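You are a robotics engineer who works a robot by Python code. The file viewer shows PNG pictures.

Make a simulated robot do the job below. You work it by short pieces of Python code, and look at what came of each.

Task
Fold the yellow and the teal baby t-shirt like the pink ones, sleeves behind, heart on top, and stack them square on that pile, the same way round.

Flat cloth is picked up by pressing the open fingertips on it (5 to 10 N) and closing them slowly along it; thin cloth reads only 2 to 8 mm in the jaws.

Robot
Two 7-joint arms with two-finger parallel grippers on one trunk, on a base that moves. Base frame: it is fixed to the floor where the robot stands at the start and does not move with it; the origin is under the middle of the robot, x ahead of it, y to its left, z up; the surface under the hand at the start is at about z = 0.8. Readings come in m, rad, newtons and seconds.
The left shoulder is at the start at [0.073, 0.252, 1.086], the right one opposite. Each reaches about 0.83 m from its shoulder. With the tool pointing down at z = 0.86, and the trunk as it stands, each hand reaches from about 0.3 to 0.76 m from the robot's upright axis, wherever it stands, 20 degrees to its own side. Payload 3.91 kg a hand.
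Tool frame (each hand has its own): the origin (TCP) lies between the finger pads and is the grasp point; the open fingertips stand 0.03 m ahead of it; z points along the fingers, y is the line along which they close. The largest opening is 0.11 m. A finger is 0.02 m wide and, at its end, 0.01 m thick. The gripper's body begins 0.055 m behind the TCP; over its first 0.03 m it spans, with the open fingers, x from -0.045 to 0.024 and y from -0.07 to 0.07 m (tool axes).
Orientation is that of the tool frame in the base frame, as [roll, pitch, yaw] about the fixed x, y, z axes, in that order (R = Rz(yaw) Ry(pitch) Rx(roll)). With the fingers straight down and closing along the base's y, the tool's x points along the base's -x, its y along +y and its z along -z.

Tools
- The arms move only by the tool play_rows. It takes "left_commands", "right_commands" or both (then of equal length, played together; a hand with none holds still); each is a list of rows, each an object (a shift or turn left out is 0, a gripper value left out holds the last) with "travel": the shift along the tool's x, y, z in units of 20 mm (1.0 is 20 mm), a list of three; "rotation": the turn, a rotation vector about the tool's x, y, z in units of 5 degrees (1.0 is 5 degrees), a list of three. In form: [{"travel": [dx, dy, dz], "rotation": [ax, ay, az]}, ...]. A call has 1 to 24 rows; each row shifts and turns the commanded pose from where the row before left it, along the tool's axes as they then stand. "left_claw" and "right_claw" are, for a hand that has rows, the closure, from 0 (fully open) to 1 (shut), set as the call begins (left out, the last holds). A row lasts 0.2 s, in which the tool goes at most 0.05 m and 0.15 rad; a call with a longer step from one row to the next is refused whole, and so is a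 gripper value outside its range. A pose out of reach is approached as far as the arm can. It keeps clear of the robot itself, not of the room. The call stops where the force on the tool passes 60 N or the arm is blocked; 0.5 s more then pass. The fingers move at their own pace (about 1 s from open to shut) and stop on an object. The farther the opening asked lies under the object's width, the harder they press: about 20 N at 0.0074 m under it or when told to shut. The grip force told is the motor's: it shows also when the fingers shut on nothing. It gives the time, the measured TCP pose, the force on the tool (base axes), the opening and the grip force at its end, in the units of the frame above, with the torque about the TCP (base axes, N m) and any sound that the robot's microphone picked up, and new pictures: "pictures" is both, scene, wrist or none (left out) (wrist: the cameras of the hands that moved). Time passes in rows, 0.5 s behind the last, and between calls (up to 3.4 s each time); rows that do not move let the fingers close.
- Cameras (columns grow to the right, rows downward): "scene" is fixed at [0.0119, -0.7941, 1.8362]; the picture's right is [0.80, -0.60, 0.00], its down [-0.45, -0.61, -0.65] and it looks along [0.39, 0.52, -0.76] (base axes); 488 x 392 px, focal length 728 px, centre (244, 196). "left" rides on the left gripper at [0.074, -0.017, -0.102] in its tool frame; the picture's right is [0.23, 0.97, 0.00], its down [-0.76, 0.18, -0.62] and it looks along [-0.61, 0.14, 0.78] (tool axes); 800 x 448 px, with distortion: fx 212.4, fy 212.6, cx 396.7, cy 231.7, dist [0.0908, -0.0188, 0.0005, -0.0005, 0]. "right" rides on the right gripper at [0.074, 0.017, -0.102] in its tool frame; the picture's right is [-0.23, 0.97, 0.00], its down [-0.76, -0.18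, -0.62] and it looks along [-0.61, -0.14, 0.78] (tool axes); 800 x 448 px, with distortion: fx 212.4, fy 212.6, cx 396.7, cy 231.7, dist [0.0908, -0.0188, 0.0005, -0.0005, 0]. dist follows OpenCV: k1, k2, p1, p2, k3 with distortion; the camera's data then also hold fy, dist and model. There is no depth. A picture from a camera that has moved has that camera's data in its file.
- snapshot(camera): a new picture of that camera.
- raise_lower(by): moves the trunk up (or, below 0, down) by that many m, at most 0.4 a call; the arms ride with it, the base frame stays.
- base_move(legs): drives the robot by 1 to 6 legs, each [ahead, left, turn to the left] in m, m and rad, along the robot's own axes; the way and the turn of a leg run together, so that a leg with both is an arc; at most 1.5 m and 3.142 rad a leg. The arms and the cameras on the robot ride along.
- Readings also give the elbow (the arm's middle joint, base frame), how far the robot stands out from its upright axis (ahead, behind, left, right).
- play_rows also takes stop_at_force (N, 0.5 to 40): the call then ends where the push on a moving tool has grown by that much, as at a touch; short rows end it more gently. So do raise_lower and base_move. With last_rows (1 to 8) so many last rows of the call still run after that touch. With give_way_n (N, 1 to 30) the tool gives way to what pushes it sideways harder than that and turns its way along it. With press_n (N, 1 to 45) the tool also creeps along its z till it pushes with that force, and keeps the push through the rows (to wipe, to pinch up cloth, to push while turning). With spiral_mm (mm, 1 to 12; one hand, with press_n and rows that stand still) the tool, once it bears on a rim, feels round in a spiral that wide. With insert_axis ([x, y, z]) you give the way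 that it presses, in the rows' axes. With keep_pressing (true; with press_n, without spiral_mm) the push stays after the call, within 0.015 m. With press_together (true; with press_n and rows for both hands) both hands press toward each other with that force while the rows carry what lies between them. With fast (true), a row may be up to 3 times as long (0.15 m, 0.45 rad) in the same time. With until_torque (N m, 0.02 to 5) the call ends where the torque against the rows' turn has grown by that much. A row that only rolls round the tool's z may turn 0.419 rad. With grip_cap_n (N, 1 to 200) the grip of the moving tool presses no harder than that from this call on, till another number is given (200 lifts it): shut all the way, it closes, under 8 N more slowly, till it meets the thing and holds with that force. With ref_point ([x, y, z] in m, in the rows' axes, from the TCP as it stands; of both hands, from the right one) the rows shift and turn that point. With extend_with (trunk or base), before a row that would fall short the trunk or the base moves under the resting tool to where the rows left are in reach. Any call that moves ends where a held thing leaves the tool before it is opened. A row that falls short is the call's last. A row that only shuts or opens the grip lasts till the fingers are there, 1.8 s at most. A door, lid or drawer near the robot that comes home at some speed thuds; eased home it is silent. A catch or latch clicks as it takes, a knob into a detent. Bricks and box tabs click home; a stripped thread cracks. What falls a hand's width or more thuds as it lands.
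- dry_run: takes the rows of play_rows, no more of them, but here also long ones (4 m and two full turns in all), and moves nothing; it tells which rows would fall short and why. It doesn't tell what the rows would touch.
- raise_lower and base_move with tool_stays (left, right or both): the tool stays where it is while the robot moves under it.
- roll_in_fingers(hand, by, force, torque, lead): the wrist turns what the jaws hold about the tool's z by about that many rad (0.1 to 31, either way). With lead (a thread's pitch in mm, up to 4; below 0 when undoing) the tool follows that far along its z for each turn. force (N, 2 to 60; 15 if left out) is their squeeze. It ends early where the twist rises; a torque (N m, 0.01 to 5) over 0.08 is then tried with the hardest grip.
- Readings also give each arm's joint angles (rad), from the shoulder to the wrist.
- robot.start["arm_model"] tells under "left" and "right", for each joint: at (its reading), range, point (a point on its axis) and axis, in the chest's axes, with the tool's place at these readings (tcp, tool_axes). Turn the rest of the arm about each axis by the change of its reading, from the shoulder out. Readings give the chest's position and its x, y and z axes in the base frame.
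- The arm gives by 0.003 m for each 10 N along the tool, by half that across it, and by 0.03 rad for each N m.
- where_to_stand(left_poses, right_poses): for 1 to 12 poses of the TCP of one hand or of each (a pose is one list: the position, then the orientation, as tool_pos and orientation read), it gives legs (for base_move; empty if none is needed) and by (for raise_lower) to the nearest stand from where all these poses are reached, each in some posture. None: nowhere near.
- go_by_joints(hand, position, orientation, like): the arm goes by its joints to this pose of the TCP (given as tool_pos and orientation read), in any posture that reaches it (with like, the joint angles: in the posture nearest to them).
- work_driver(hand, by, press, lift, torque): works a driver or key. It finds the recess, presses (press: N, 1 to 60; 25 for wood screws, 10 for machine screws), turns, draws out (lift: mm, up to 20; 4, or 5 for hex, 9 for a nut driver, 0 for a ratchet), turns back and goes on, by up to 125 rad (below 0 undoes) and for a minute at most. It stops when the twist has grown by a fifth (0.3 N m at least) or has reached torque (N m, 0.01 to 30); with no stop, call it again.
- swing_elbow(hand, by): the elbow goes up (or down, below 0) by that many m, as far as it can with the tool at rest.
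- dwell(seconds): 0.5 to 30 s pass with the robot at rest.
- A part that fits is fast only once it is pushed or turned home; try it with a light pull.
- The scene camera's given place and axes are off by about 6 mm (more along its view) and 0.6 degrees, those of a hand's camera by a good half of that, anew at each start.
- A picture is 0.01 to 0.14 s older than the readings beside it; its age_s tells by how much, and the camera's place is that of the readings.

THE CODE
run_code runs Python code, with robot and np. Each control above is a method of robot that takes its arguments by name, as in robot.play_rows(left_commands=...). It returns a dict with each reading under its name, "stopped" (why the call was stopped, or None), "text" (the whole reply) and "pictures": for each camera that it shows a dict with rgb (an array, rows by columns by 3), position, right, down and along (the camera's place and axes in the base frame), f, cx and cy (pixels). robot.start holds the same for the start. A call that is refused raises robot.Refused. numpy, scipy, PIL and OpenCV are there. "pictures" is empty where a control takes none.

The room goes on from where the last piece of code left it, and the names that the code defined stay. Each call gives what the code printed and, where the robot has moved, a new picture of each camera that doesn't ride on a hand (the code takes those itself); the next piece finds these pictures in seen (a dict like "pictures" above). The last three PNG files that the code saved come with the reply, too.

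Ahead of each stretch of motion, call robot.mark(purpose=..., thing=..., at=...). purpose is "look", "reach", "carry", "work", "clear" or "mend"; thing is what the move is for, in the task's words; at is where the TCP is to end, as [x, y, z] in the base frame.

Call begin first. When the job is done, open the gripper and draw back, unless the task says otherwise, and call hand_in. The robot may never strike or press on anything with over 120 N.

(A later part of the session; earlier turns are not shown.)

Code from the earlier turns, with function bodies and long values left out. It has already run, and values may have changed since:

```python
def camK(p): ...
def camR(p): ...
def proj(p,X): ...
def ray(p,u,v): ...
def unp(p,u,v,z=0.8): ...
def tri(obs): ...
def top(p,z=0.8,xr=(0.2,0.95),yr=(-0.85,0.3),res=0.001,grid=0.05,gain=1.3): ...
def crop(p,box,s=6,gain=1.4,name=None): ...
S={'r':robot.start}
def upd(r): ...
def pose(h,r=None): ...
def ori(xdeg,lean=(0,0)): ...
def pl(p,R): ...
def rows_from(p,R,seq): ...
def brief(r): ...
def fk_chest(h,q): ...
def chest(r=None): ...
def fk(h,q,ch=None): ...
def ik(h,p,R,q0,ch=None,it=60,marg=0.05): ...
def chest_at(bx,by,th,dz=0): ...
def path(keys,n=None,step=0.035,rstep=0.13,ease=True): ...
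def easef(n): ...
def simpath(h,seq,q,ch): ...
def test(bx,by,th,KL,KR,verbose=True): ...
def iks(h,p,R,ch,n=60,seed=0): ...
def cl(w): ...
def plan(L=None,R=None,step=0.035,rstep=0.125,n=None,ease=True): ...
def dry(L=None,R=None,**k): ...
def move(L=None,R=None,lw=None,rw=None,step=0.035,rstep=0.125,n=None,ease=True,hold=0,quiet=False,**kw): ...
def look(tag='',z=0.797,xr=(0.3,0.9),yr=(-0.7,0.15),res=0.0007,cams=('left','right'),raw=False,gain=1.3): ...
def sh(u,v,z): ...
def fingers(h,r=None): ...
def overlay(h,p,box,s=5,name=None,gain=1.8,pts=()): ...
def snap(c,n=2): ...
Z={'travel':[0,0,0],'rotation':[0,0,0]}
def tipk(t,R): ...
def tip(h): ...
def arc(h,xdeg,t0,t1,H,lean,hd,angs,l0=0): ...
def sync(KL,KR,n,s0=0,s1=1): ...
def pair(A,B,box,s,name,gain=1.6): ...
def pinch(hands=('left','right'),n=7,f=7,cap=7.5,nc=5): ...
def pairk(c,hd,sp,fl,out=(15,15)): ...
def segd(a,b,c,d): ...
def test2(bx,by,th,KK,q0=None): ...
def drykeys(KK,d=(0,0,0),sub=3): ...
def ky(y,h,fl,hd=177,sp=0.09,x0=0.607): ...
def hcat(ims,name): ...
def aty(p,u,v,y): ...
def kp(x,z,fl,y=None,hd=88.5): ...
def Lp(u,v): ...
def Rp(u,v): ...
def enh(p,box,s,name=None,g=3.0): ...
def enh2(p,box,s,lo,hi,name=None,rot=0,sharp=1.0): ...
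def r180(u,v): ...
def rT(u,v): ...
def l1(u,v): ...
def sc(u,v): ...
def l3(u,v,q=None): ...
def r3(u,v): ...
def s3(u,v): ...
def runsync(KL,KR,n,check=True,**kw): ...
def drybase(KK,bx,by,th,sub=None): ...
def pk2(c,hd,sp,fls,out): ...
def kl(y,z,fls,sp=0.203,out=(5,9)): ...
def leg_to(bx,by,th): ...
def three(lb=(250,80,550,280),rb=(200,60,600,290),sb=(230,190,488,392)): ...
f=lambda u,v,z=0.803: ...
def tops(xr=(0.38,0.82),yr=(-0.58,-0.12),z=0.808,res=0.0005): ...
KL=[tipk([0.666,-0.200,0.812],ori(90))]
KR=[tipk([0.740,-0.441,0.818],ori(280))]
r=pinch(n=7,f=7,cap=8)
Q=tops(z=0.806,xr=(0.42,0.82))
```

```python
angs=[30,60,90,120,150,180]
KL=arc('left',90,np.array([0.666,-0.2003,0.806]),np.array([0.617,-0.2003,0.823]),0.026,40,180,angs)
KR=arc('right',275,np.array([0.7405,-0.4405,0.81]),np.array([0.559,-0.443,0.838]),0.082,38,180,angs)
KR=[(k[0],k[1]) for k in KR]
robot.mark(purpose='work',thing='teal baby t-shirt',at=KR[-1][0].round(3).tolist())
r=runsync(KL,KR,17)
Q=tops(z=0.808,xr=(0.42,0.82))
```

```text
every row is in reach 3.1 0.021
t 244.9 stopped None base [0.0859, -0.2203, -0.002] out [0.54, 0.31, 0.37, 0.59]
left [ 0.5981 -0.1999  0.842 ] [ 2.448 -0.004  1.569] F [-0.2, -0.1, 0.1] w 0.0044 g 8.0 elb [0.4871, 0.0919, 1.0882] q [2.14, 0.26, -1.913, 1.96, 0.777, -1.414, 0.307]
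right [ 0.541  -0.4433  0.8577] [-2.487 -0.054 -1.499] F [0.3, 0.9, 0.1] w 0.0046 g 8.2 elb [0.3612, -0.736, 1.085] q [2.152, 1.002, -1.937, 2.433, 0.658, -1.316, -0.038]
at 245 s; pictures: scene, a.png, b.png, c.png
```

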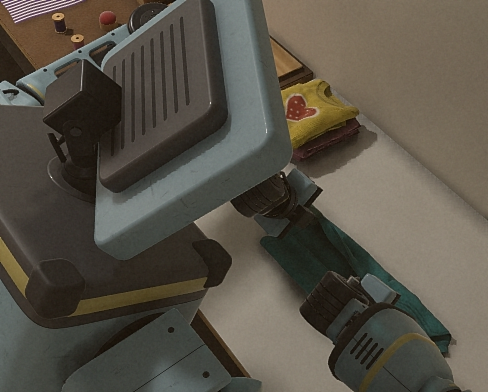

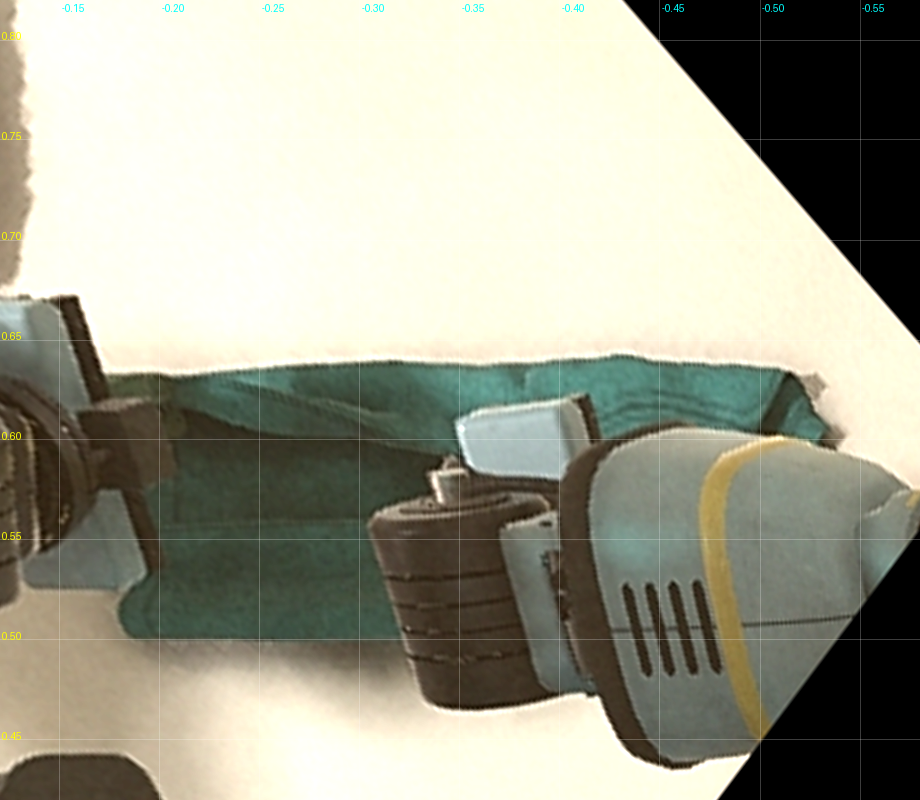

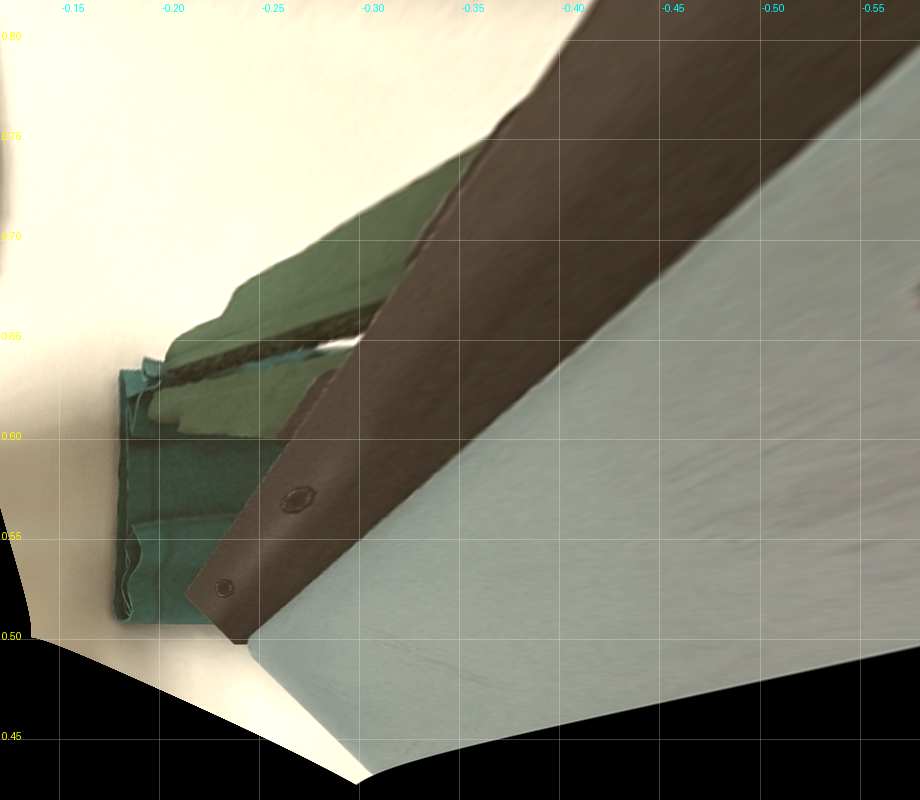

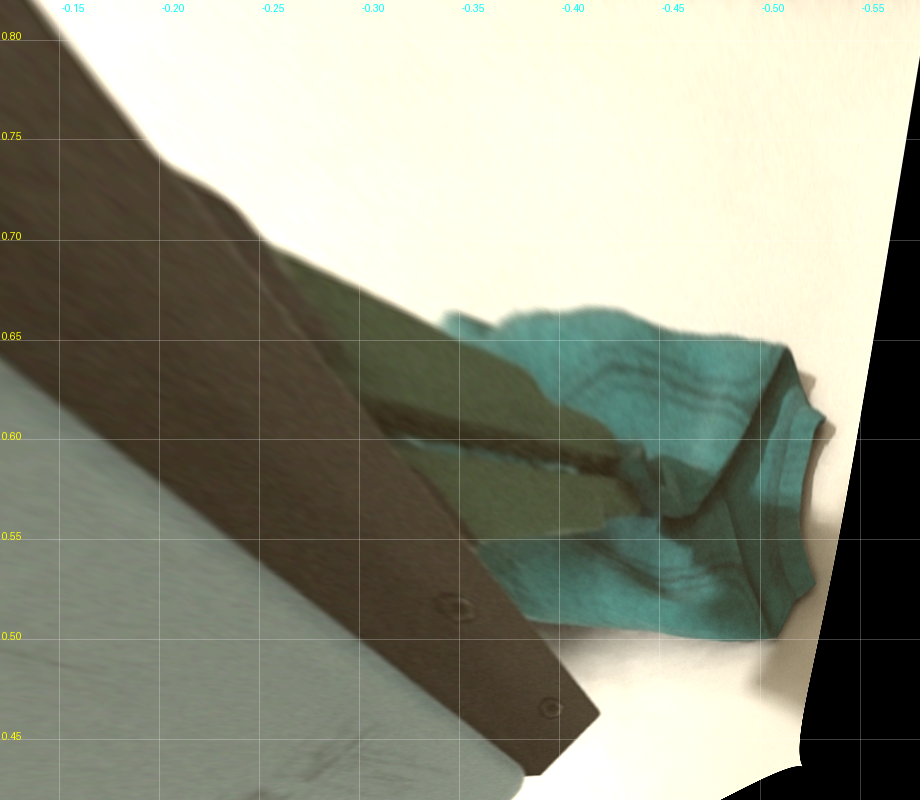

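```python
robot.mark(purpose='work',thing='teal baby t-shirt',at=[0.51,-0.443,0.865])
r=upd(robot.play_rows(left_commands=[Z]*2,right_commands=[Z]*2,left_claw=cl(0.03),right_claw=cl(0.03)))
KL=[tipk([0.598,-0.2,0.820],ori(90,(18,180))),tipk([0.574,-0.2,0.822],ori(90,(2,180))),tipk([0.555,-0.2,0.86],ori(98)),tipk([0.54,-0.17,0.91],ori(125,(5,180)))]
KR=[tipk([0.535,-0.443,0.835],ori(272,(17,180))),tipk([0.505,-0.442,0.834],ori(270,(2,180))),tipk([0.50,-0.44,0.87],ori(275)),tipk([0.54,-0.41,0.92],ori(295))]
r=runsync(KL,KR,18)
Q=tops(z=0.81,xr=(0.42,0.82))
```

```text
every row is in reach 6.7 0.019
t 249.9 stopped None base [0.0859, -0.2203, -0.002] out [0.52, 0.31, 0.41, 0.54]
left [ 0.5368 -0.1699  0.9401] [3.072 0.051 2.181] F [-0.1, -0.3, -0.3] w 0.0304 g 0.0 elb [0.472, 0.1348, 1.139] q [2.278, 0.4, -1.63, 1.918, 1.637, -1.517, 0.557]
right [ 0.5405 -0.4105  0.9502] [ 3.14   0.005 -1.138] F [0.5, 0.7, 0.6] w 0.0296 g 0.0 elb [0.4049, -0.688, 1.148] q [2.367, 0.798, -1.717, 2.023, 1.756, -1.527, -0.796]
at 250 s; pictures: scene, a.png, b.png, c.png
```

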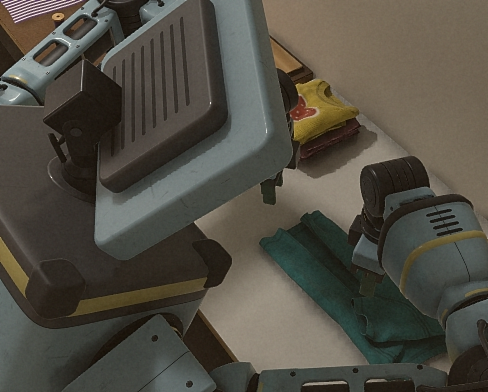

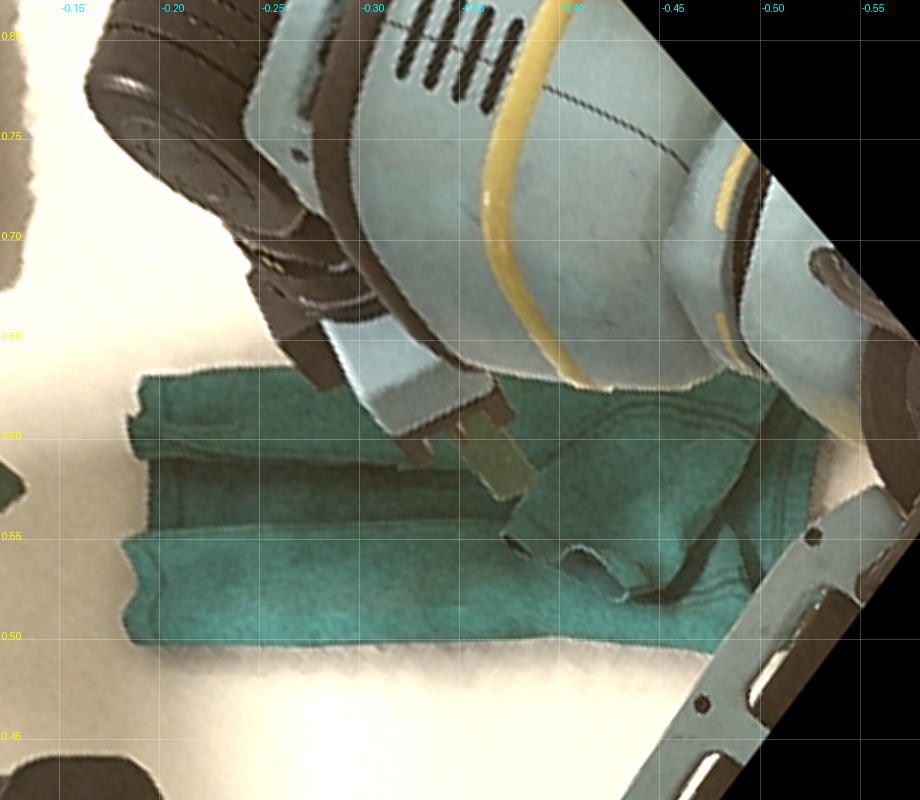

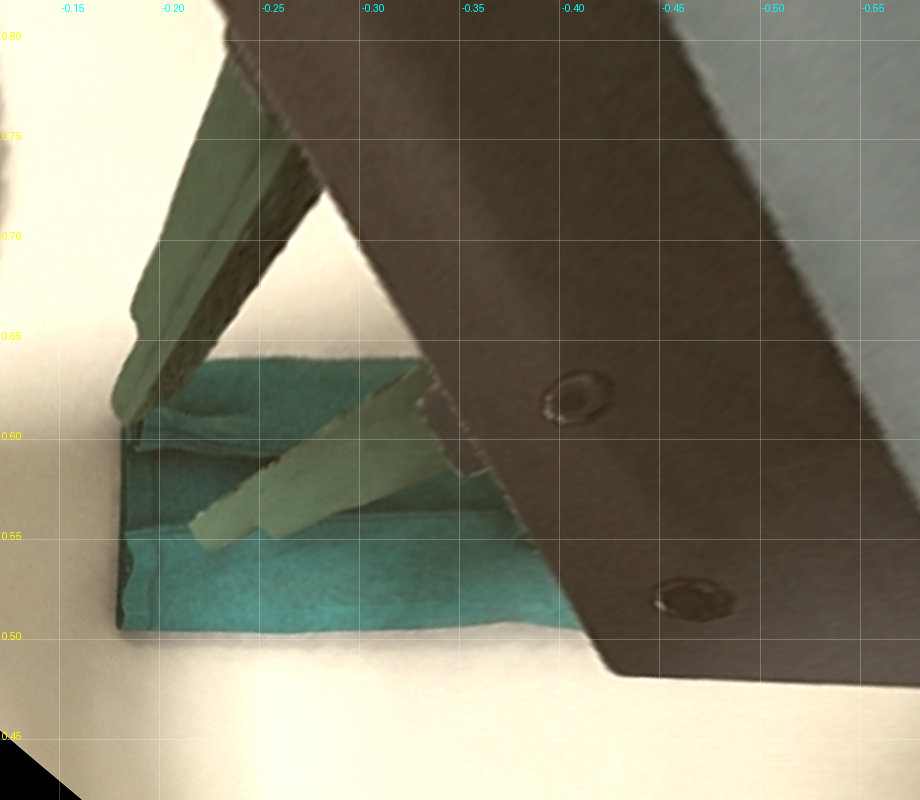

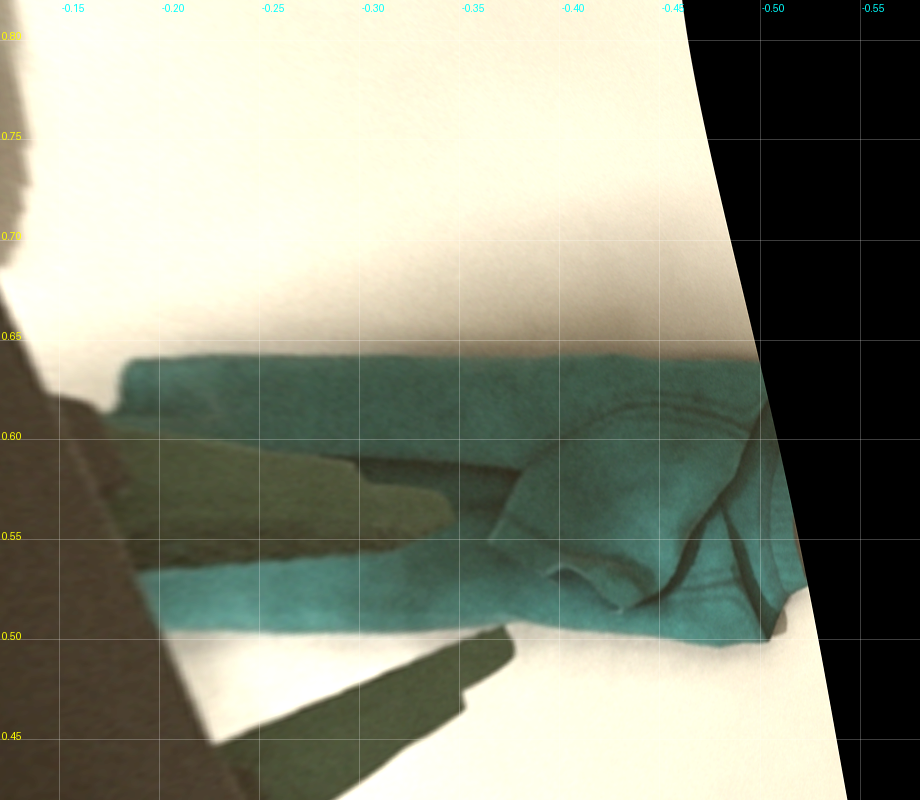

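```python
def kt(y,h,fl,hd=180,sp=0.09,x0=0.572): return pairk([x0,y,0.805+h],hd,sp,fl,(13,13))
KK=[kt(-0.205,0.05,0),kt(-0.205,0.0,0),kt(-0.235,0.065,5),kt(-0.30,0.11,12),kt(-0.375,0.10,20),kt(-0.425,0.065,26),kt(-0.447,0.036,28)]
for bx,by in [(0.09,-0.33),(0.09,-0.37),(0.12,-0.35)]:
    print(bx,by); drybase(KK,bx,by,0,sub=3)
test2(0.09,-0.36,0,KK)
```

```text
0.09 -0.33
left hand would fall short: row 18, 19, 20, 21 (row 18: the arm would meet the robot's body; short by 0.022 m and 0.035 rad; no clear posture reaches the last pose from here; it does with the base 0.0 m ahead and -0.1 to the left; it does with the tool turned by [-0.367, -0.279, -0.244] rad about the base axes; with extend_with the robot looks for a place from which the rows are in reach)
right hand would fall short: row 3, 4, 5, 6 (row 3: the arm would meet the robot's body; short by 0.015 m and 0.052 rad; another posture of the arm reaches the last pose; with extend_with the robot looks for a place from which the rows are in reach)
0.09 -0.37
left hand would fall short: row 21 (row 21: the arm would meet the robot's body; short by 0.013 m and 0.017 rad; no clear posture reaches the last pose from here; it does with the base 0.0 m ahead and -0.1 to the left; it does with the tool turned by [-0.175, -0.14, -0.122] rad about the base axes; with extend_with the robot looks for a place from which the rows are in reach)
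right hand would fall short: row 3, 4, 5, 6, 7, 8, 9 (row 3: the arm would meet the robot's body; short by 0.047 m and 0.14 rad; another posture of the arm reaches the last pose; with extend_with the robot looks for a place from which the rows are in reach)
0.12 -0.35
left hand would fall short: row 18, 19, 20, 21 (row 18: the arm would meet the robot's body; short by 0.021 m and 0.035 rad; no clear posture reaches the last pose from here; it does with the base 0.0 m ahead and -0.1 to the left; it does with the tool turned by [-0.262, 0.035, -0.052] rad about the base axes; with extend_with the robot looks for a place from which the rows are in reach)
right hand would fall short: row 3, 4, 5, 6 (row 3: the arm would meet the robot's body; short by 0.016 m and 0.052 rad; another posture of the arm reaches the last pose; with extend_with the robot looks for a place from which the rows are in reach)
 l [ 0.52 -0.2   0.88] e0.000 [ 2.2  0.8 -1.7  2.3  1.3 -1.4  1.5] elb[0.43 0.1  1.11]
 r [ 0.62 -0.2   0.88] e0.019 [ 2.1 -0.4 -1.6  0.7  1.7 -1.6 -2.1] elb[ 0.47 -0.47  1.08]
    arm gap 0.151
 l [ 0.52 -0.2   0.83] e0.000 [ 2.1  0.7 -1.8  2.2  1.2 -1.4  1.6] elb[0.43 0.09 1.08]
 r [ 0.62 -0.2   0.83] e0.021 [ 2.  -0.4 -1.6  0.7  1.6 -1.6 -2.1] elb[ 0.47 -0.47  1.05]
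    arm gap 0.151
 l [ 0.52 -0.24  0.9 ] e0.000 [ 2.2  0.6 -1.7  2.2  1.4 -1.5  1.6] elb[0.46 0.05 1.12]
 r [ 0.62 -0.24  0.9 ] e0.012 [ 2.1 -0.3 -1.5  0.8  1.8 -1.6 -2.1] elb[ 0.48 -0.5   1.08]
    arm gap 0.151
 l [ 0.52 -0.31  0.94] e0.000 [ 2.3  0.3 -1.7  2.   1.5 -1.7  1.7] elb[ 0.49 -0.04  1.15]
 r [ 0.62 -0.31  0.94] e0.000 [ 2.1  0.1 -1.4  1.2  1.8 -1.6 -2. ] elb[ 0.5  -0.6   1.09]
    arm gap 0.159
 l [ 0.52 -0.38  0.93] e0.000 [ 2.3 -0.  -1.7  1.7  1.6 -1.8  1.7] elb[ 0.49 -0.14  1.15]
 r [ 0.62 -0.38  0.93] e0.000 [ 2.   0.3 -1.4  1.4  1.8 -1.5 -2.1] elb[ 0.49 -0.7   1.07]
    arm gap 0.154
 l [ 0.52 -0.44  0.9 ] e0.000 [ 2.3 -0.2 -1.8  1.5  1.6 -1.8  1.6] elb[ 0.48 -0.22  1.13]
 r [ 0.62 -0.44  0.9 ] e0.000 [ 1.9  0.5 -1.4  1.5  1.8 -1.4 -2.2] elb[ 0.47 -0.75  1.03]
    arm gap 0.144
 l [ 0.52 -0.46  0.87] e0.000 [ 2.2 -0.3 -1.8  1.3  1.5 -1.8  1.6] elb[ 0.47 -0.25  1.11]
 r [ 0.62 -0.46  0.87] e0.000 [ 1.9  0.6 -1.4  1.5  1.8 -1.4 -2.3] elb[ 0.45 -0.77  1.02]
    arm gap 0.136
at 250 s; pictures: scene
```

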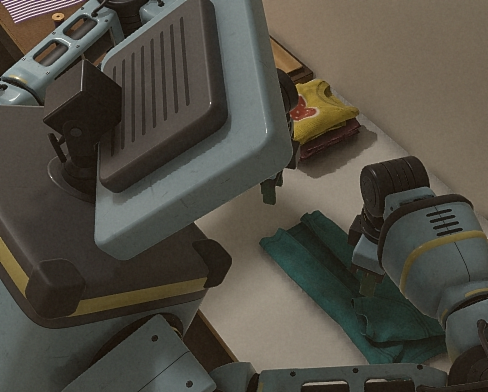

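```python
K0=kt(-0.203,0.055,0); K1=kt(-0.204,0.02,0)
KL=[tipk([0.527,-0.19,0.895],ori(158,(10,180))),K0[0],K1[0]]
KR=[tipk([0.605,-0.30,0.905],ori(332,(8,0))),K0[1],K1[1]]
drykeys(list(zip(KL,KR))+[kt(-0.204,0,0),kt(-0.215,0.05,3),kt(-0.24,0.088,8)],sub=4)
drybase([kt(-0.405,0.088,8),kt(-0.43,0.065,20),kt(-0.447,0.036,28)],0.086,-0.385,0)
b=S['r']['robot x, y, heading']; test2(b[0],b[1],np.degrees(b[2]),list(zip(KL,KR))+[kt(-0.24,0.088,8)])
```

```text
every row is in reach
every row is in reach
 l [ 0.52 -0.19  0.92] e0.000 [ 2.3  0.4 -1.7  2.   1.5 -1.5  1.3] elb[0.48 0.12 1.14]
 r [ 0.61 -0.3   0.93] e0.000 [ 2.3  0.4 -1.7  1.5  1.8 -1.6 -1.5] elb[ 0.48 -0.57  1.13]
    arm gap 0.184
 l [ 0.52 -0.2   0.89] e0.000 [ 2.2  0.3 -1.7  2.   1.4 -1.5  1.7] elb[0.49 0.1  1.12]
 r [ 0.62 -0.2   0.89] e0.000 [ 2.1  0.  -1.7  1.1  1.8 -1.6 -2.1] elb[ 0.5  -0.46  1.09]
    arm gap 0.157
 l [ 0.52 -0.2   0.85] e0.000 [ 2.2  0.3 -1.8  2.   1.3 -1.4  1.8] elb[0.49 0.1  1.1 ]
 r [ 0.62 -0.2   0.85] e0.000 [ 2.1  0.  -1.7  1.1  1.8 -1.6 -2.1] elb[ 0.5  -0.46  1.07]
    arm gap 0.157
 l [ 0.52 -0.24  0.92] e0.000 [ 2.3  0.1 -1.7  1.8  1.5 -1.6  1.7] elb[0.49 0.04 1.14]
 r [ 0.62 -0.24  0.92] e0.000 [ 2.1  0.2 -1.6  1.3  1.9 -1.6 -2.1] elb[ 0.49 -0.52  1.1 ]
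    arm gap 0.156
at 250 s; pictures: scene
```

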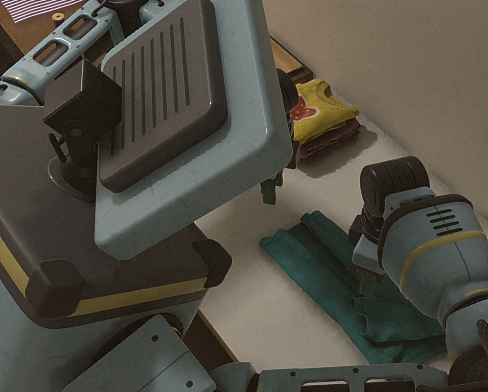

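```python
robot.mark(purpose='reach',thing='teal baby t-shirt',at=K1[0][0].round(3).tolist())
r=runsync(KL,KR,16,left_claw=cl(0.036),right_claw=cl(0.036))
Q={c:snap(c,2) for c in ['left','right']}
overlay('left',Q['left'],(280,80,520,260),5,'a.png',gain=2.0)
overlay('right',Q['right'],(280,80,520,260),5,'b.png',gain=2.0)
```

```text
every row is in reach 7.9 0.029
t 253.4 stopped None base [0.0859, -0.2203, -0.002] out [0.66, 0.31, 0.38, 0.31]
left [ 0.5209 -0.2046  0.8541] [-3.138  0.225  3.142] F [-0.2, 0.1, 0.0] w 0.0364 g 0.0 elb [0.4859, 0.0979, 1.1001] q [2.161, 0.283, -1.777, 1.981, 1.316, -1.405, 1.735]
right [ 0.6238 -0.2041  0.8535] [3.141e+00 2.310e-01 2.000e-03] F [-0.2, 0.8, 0.1] w 0.0355 g 0.1 elb [0.492, -0.4562, 1.072] q [2.066, 0.045, -1.672, 1.105, 1.782, -1.574, -2.094]
at 253 s; pictures: scene, a.png, b.png
```

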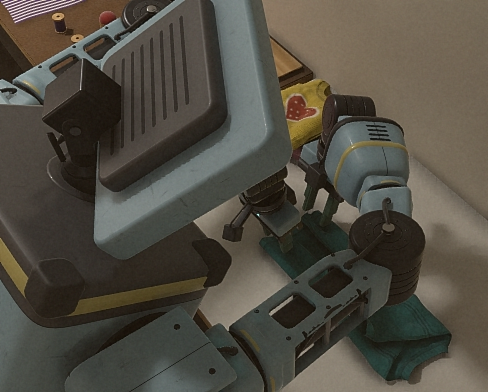

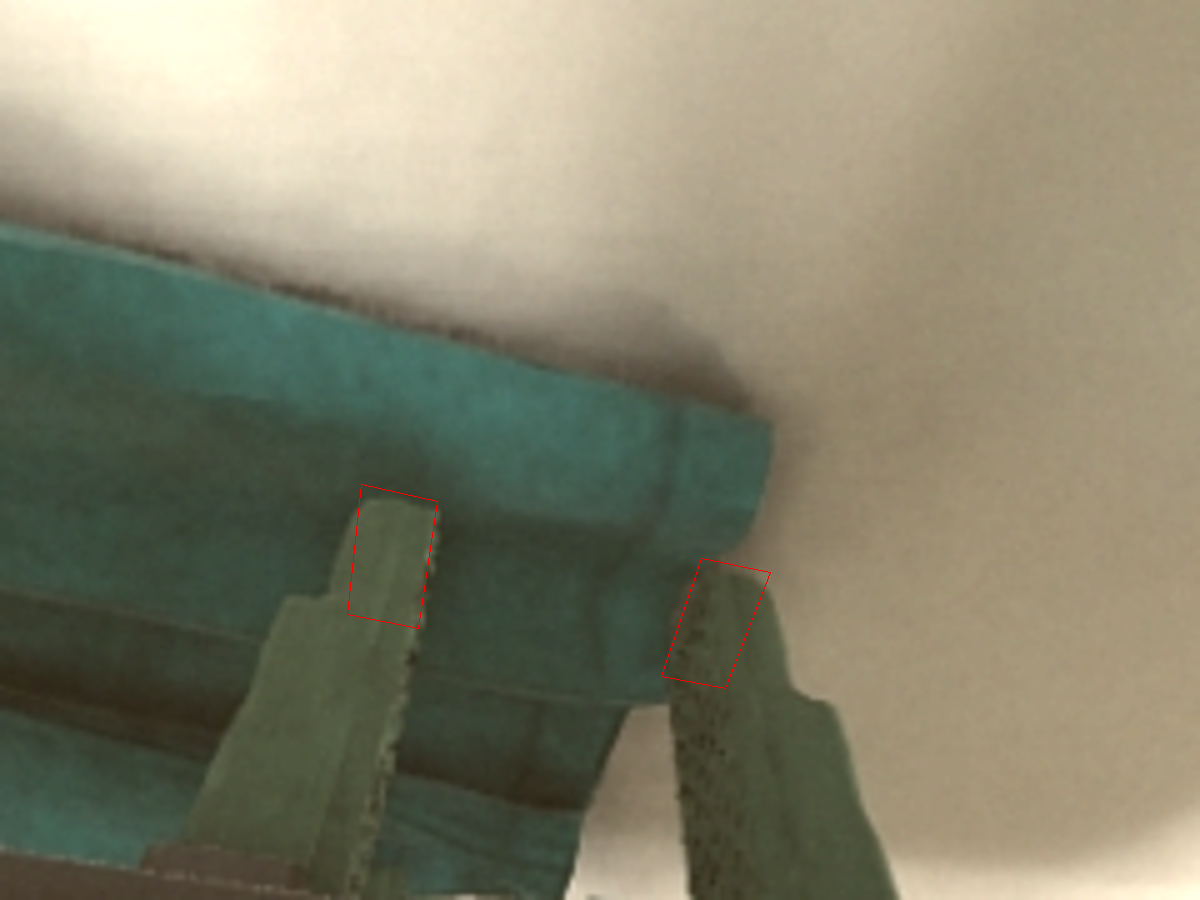

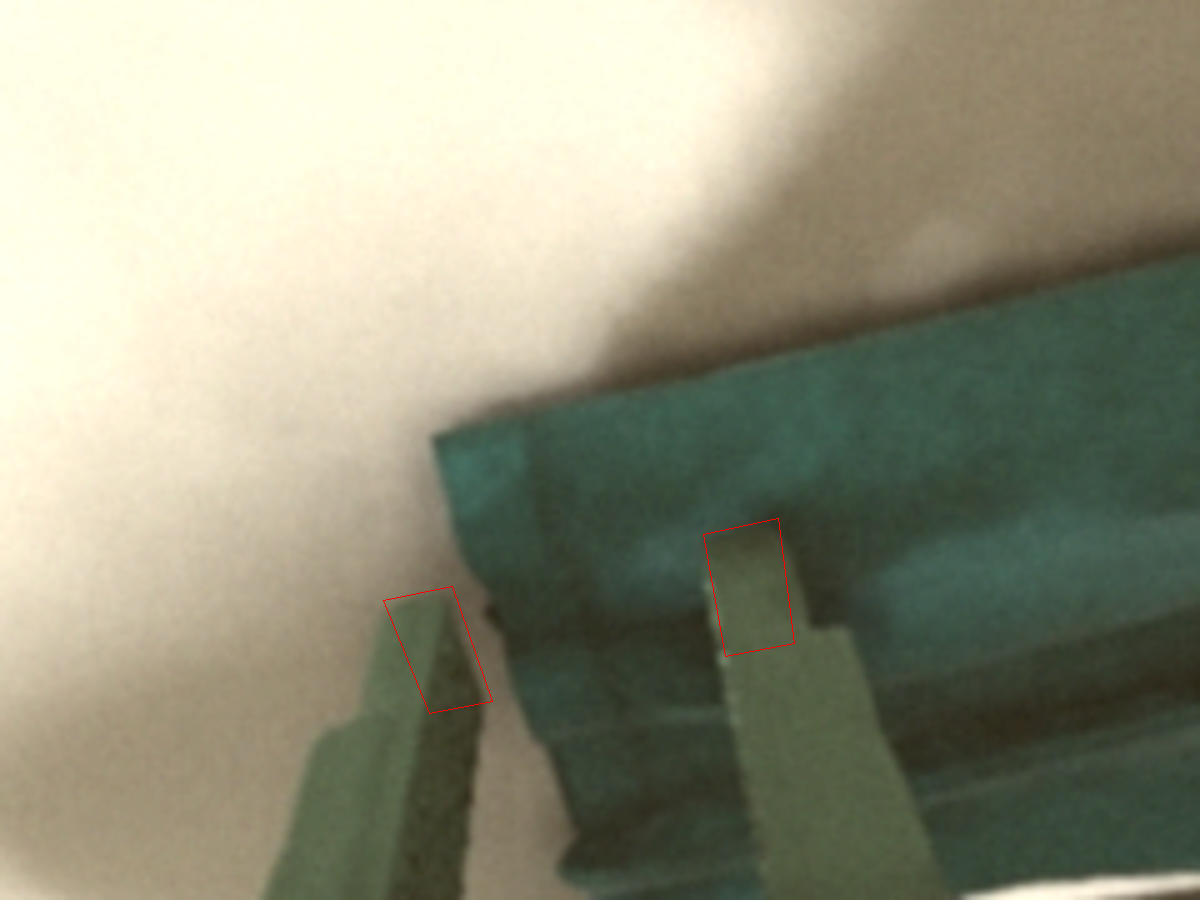

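```python
ims=[top(Q[c],z=0.808,xr=(0.48,0.66),yr=(-0.26,-0.15),res=0.0002,grid=0.01,gain=2.2) for c in ['left','right']]
hcat(ims,'a.png')
print(tip('left'),tip('right'))
for h in ['left','right']: print([f.mean(0).round(4) for f in map(np.array,fingers(h))])
```

```text
[ 0.52759319 -0.20470505  0.82485637] [ 0.61693152 -0.20413152  0.82429687]
[array([ 0.5276, -0.2279,  0.8249]), array([ 0.5276, -0.1815,  0.8248])]
[array([ 0.6169, -0.1814,  0.8243]), array([ 0.617 , -0.2269,  0.8243])]
at 253 s; pictures: a.png
```

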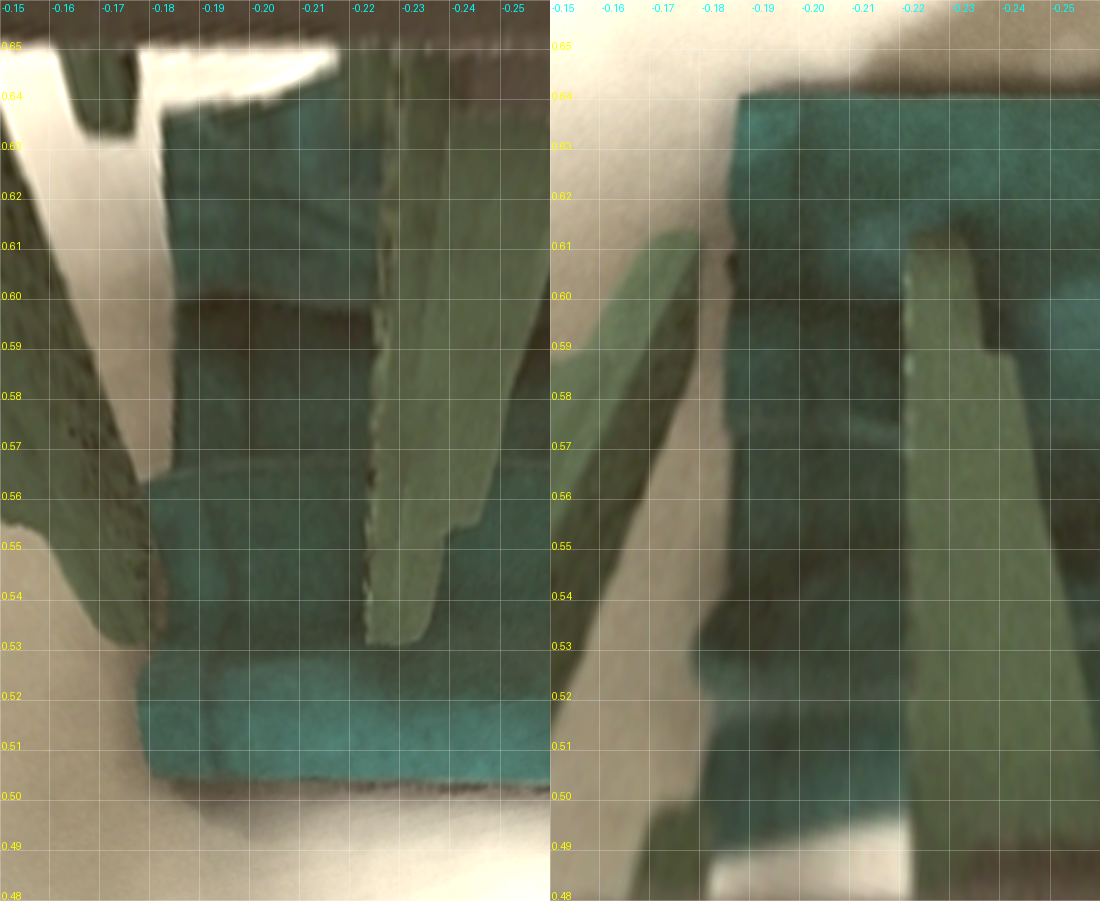

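```python
robot.mark(purpose='work',thing='teal baby t-shirt',at=[0.521,-0.207,0.835])
KL=[kt(-0.2065,0.007,0)[0]]; KR=[kt(-0.2105,0.01,0,sp=0.094)[1]]
r=move(L=KL,R=KR,n=2,quiet=True)
r=pinch(n=6,f=7,cap=8)
Q=three(lb=(250,80,550,280),rb=(250,80,550,280))
```

```text
t 255.7 stopped None base [0.0859, -0.2203, -0.002] out [0.66, 0.31, 0.37, 0.31]
left [ 0.5219 -0.2065  0.8347] [3.138 0.232 3.14 ] F [-1.3, 1.5, 7.6] w 0.0364 g 0.0 elb [0.4869, 0.0941, 1.0881] q [2.124, 0.269, -1.803, 1.96, 1.269, -1.391, 1.742]
right [ 0.6243 -0.21    0.8365] [3.138 0.22  0.   ] F [1.1, 0.0, 5.9] w 0.0355 g 0.1 elb [0.4909, -0.4601, 1.0631] q [2.039, 0.058, -1.682, 1.112, 1.754, -1.552, -2.098]
t 258.9 stopped None base [0.0859, -0.2203, -0.002] out [0.66, 0.31, 0.37, 0.32]
left [ 0.5227 -0.2069  0.8346] [ 3.14   0.236 -3.142] F [-1.3, -0.4, 9.7] w 0.0077 g 7.4 elb [0.487, 0.0941, 1.0869] q [2.122, 0.269, -1.803, 1.96, 1.262, -1.393, 1.744]
right [ 0.6232 -0.2107  0.8365] [-3.14  0.22  0.  ] F [0.7, 0.7, 6.6] w 0.0077 g 8.5 elb [0.4908, -0.4619, 1.062] q [2.037, 0.066, -1.679, 1.124, 1.751, -1.548, -2.093]
at 259 s; pictures: scene, a.png, b.png, c.png
```

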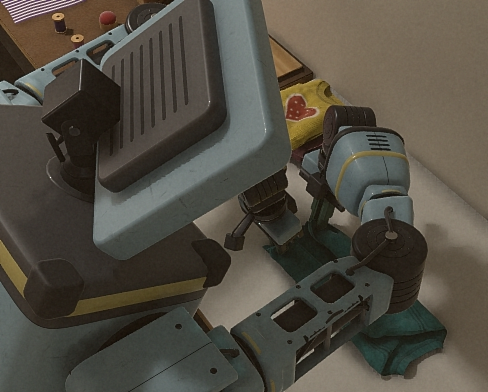

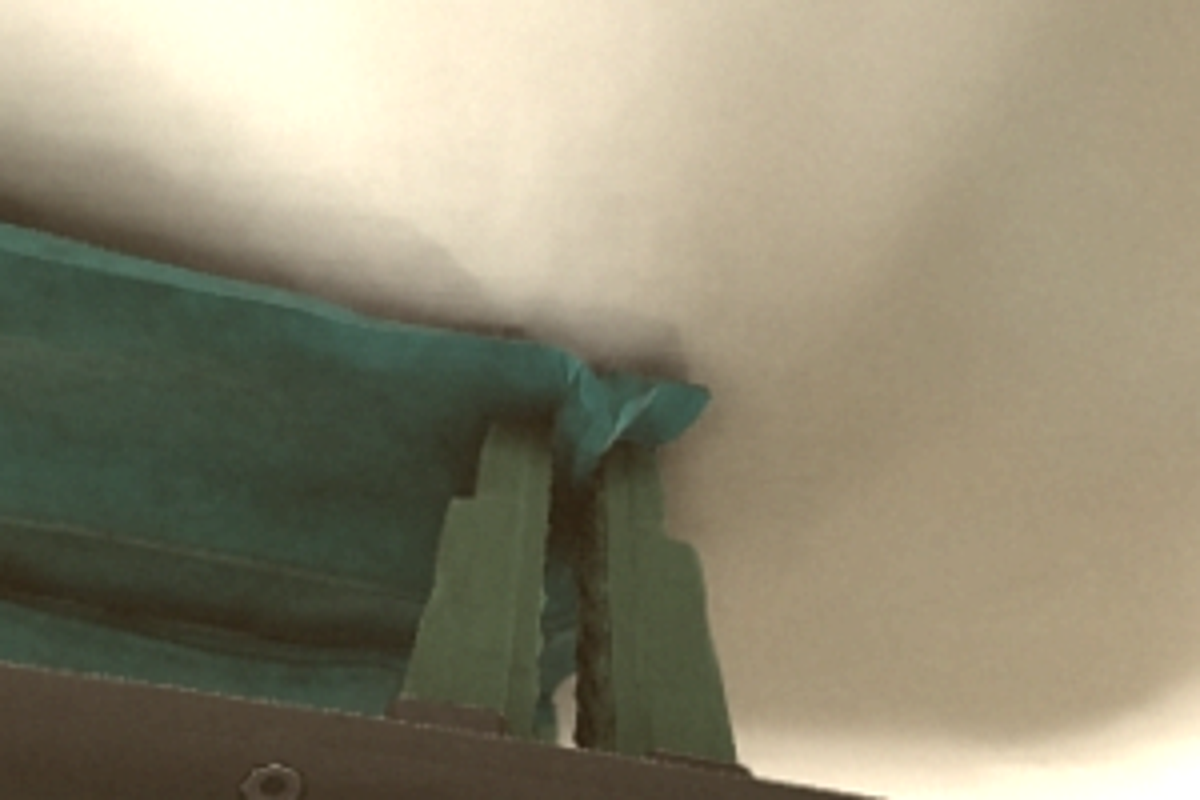

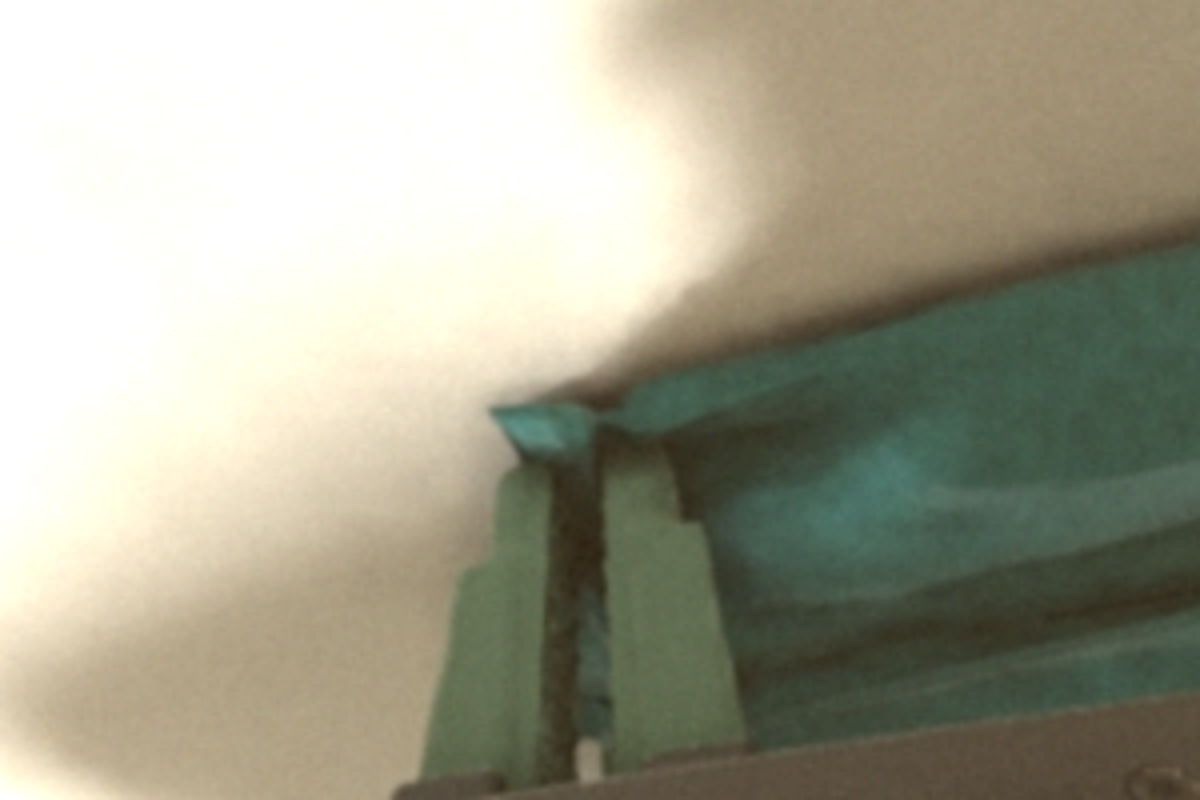

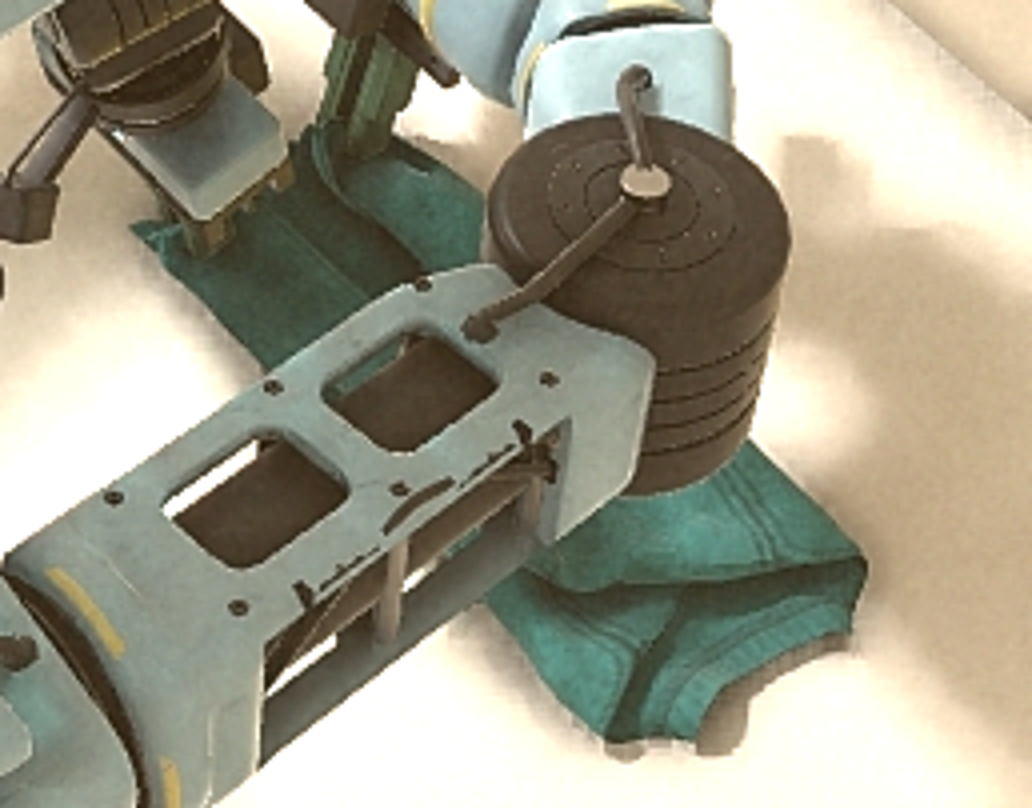

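```python
Qs=Q['scene']; f=lambda u,v,z=0.803: unp(Qs,230+u/4-.5,190+v/4-.5,z).round(4)
print('shoulders',f(610,738,0.81),f(865,565,0.81),'collar',f(697,738,0.81),f(852,628,0.81))
KK=[kt(-0.212,0.035,2,sp=0.088),kt(-0.228,0.07,5,sp=0.088),kt(-0.255,0.092,8,sp=0.088)]
robot.mark(purpose='work',thing='teal baby t-shirt',at=[0.521,-0.46,0.87])
r=runsync([k[0] for k in KK],[k[1] for k in KK],7)
r=upd(robot.base_move(legs=[leg_to(0.086,-0.365,0)])); brief(r)
print(tip('left'),tip('right'))
Q=tops(z=0.81,xr=(0.42,0.72),yr=(-0.58,-0.22),res=0.0004)
```

```text
shoulders [ 0.4966 -0.5007  0.81  ] [ 0.6316 -0.507   0.81  ] collar [ 0.5234 -0.5207  0.81  ] [ 0.6064 -0.5235  0.81  ]
every row is in reach 1.7 0.023
t 260.7 stopped None base [0.0859, -0.2203, -0.002] out [0.66, 0.31, 0.31, 0.38]
left [ 0.5216 -0.2587  0.9228] [2.995 0.216 3.112] F [0.1, 0.1, -0.3] w 0.0053 g 8.3 elb [0.4878, 0.0221, 1.1398] q [2.278, 0.054, -1.676, 1.763, 1.522, -1.613, 1.686]
right [ 0.623  -0.2589  0.9235] [-3.004  0.225  0.031] F [-0.2, 0.8, 0.0] w 0.0073 g 8.1 elb [0.486, -0.534, 1.0961] q [2.135, 0.281, -1.552, 1.328, 1.854, -1.602, -2.103]
t 262.7 stopped None base [0.084, -0.3597, -0.003] out [0.66, 0.31, 0.31, 0.38]
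left [ 0.5213 -0.3992  0.9227] [2.998 0.217 3.112] F [0.0, -0.1, -0.1] w 0.0053 g 8.6 elb [0.4878, -0.1191, 1.1402] q [2.278, 0.056, -1.676, 1.766, 1.52, -1.611, 1.688]
right [ 0.6232 -0.3994  0.9235] [-3.006  0.225  0.032] F [0.1, 1.1, -0.6] w 0.0073 g 8.5 elb [0.4857, -0.6752, 1.0961] q [2.135, 0.281, -1.552, 1.326, 1.854, -1.604, -2.103]
[ 0.52781678 -0.39509803  0.89370508] [ 0.61644189 -0.39555893  0.89452459]
at 263 s; pictures: scene, a.png, b.png, c.png
```

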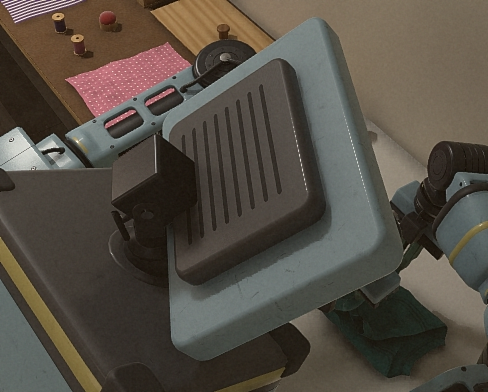

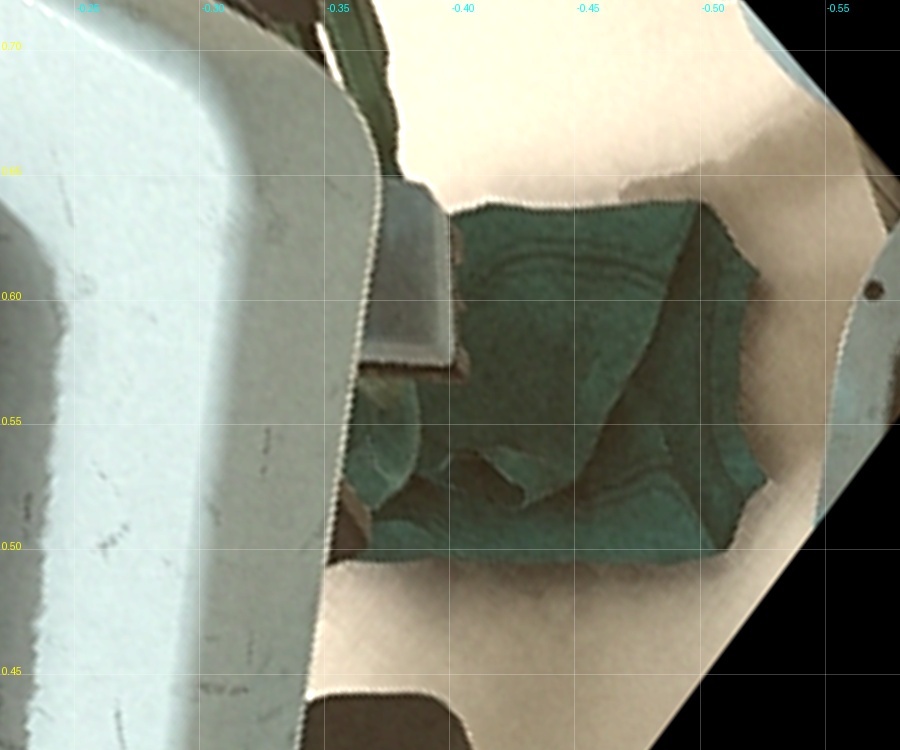

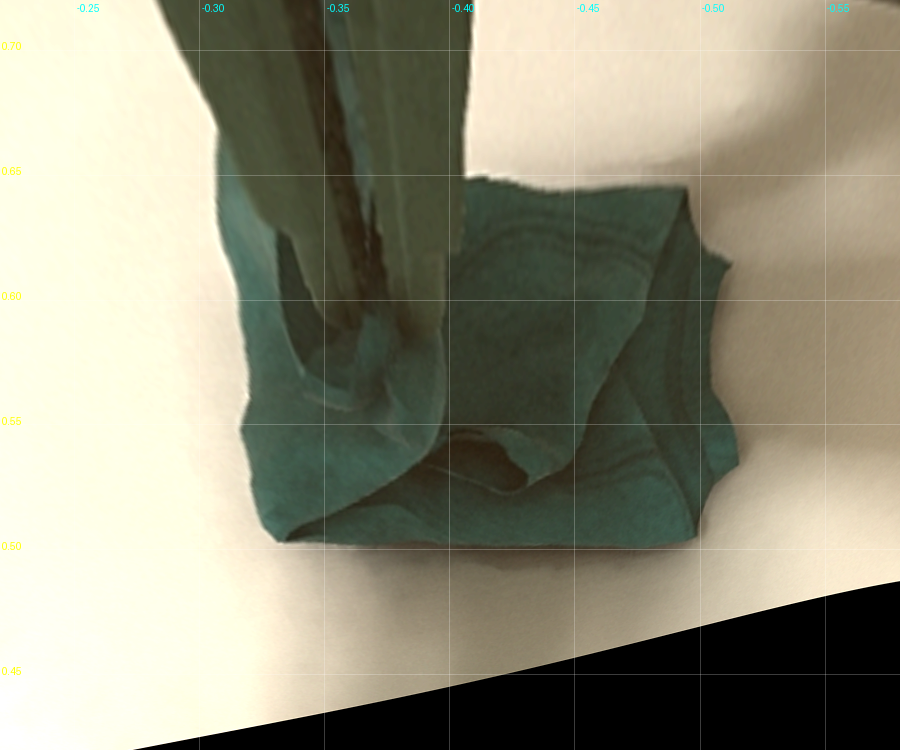

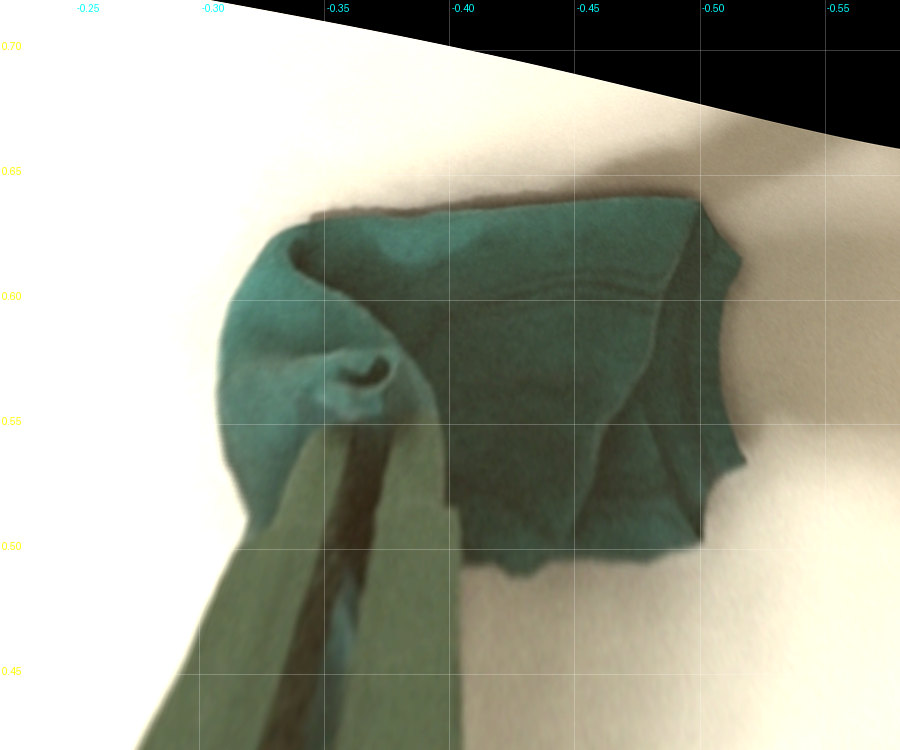

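```python
crop(Q['left'],(280,100,520,280),6,gain=2.6,name='a.png')
crop(Q['right'],(280,100,520,280),6,gain=2.6,name='b.png')
KK=[kt(-0.425,0.075,16,sp=0.088,x0=0.571),kt(-0.446,0.053,22,sp=0.088,x0=0.571),kt(-0.456,0.034,25,sp=0.088,x0=0.571)]
drykeys(KK+[kt(-0.48,0.03,10,x0=0.571),kt(-0.515,0.026,0,x0=0.571)])
```

```text
left hand would fall short: row 8, 9 (row 8: the arm would meet the robot's body; short by 0.008 m and 0.017 rad; another posture of the arm reaches the last pose; with extend_with the robot looks for a place from which the rows are in reach)
at 263 s; pictures: scene, a.png, b.png
```

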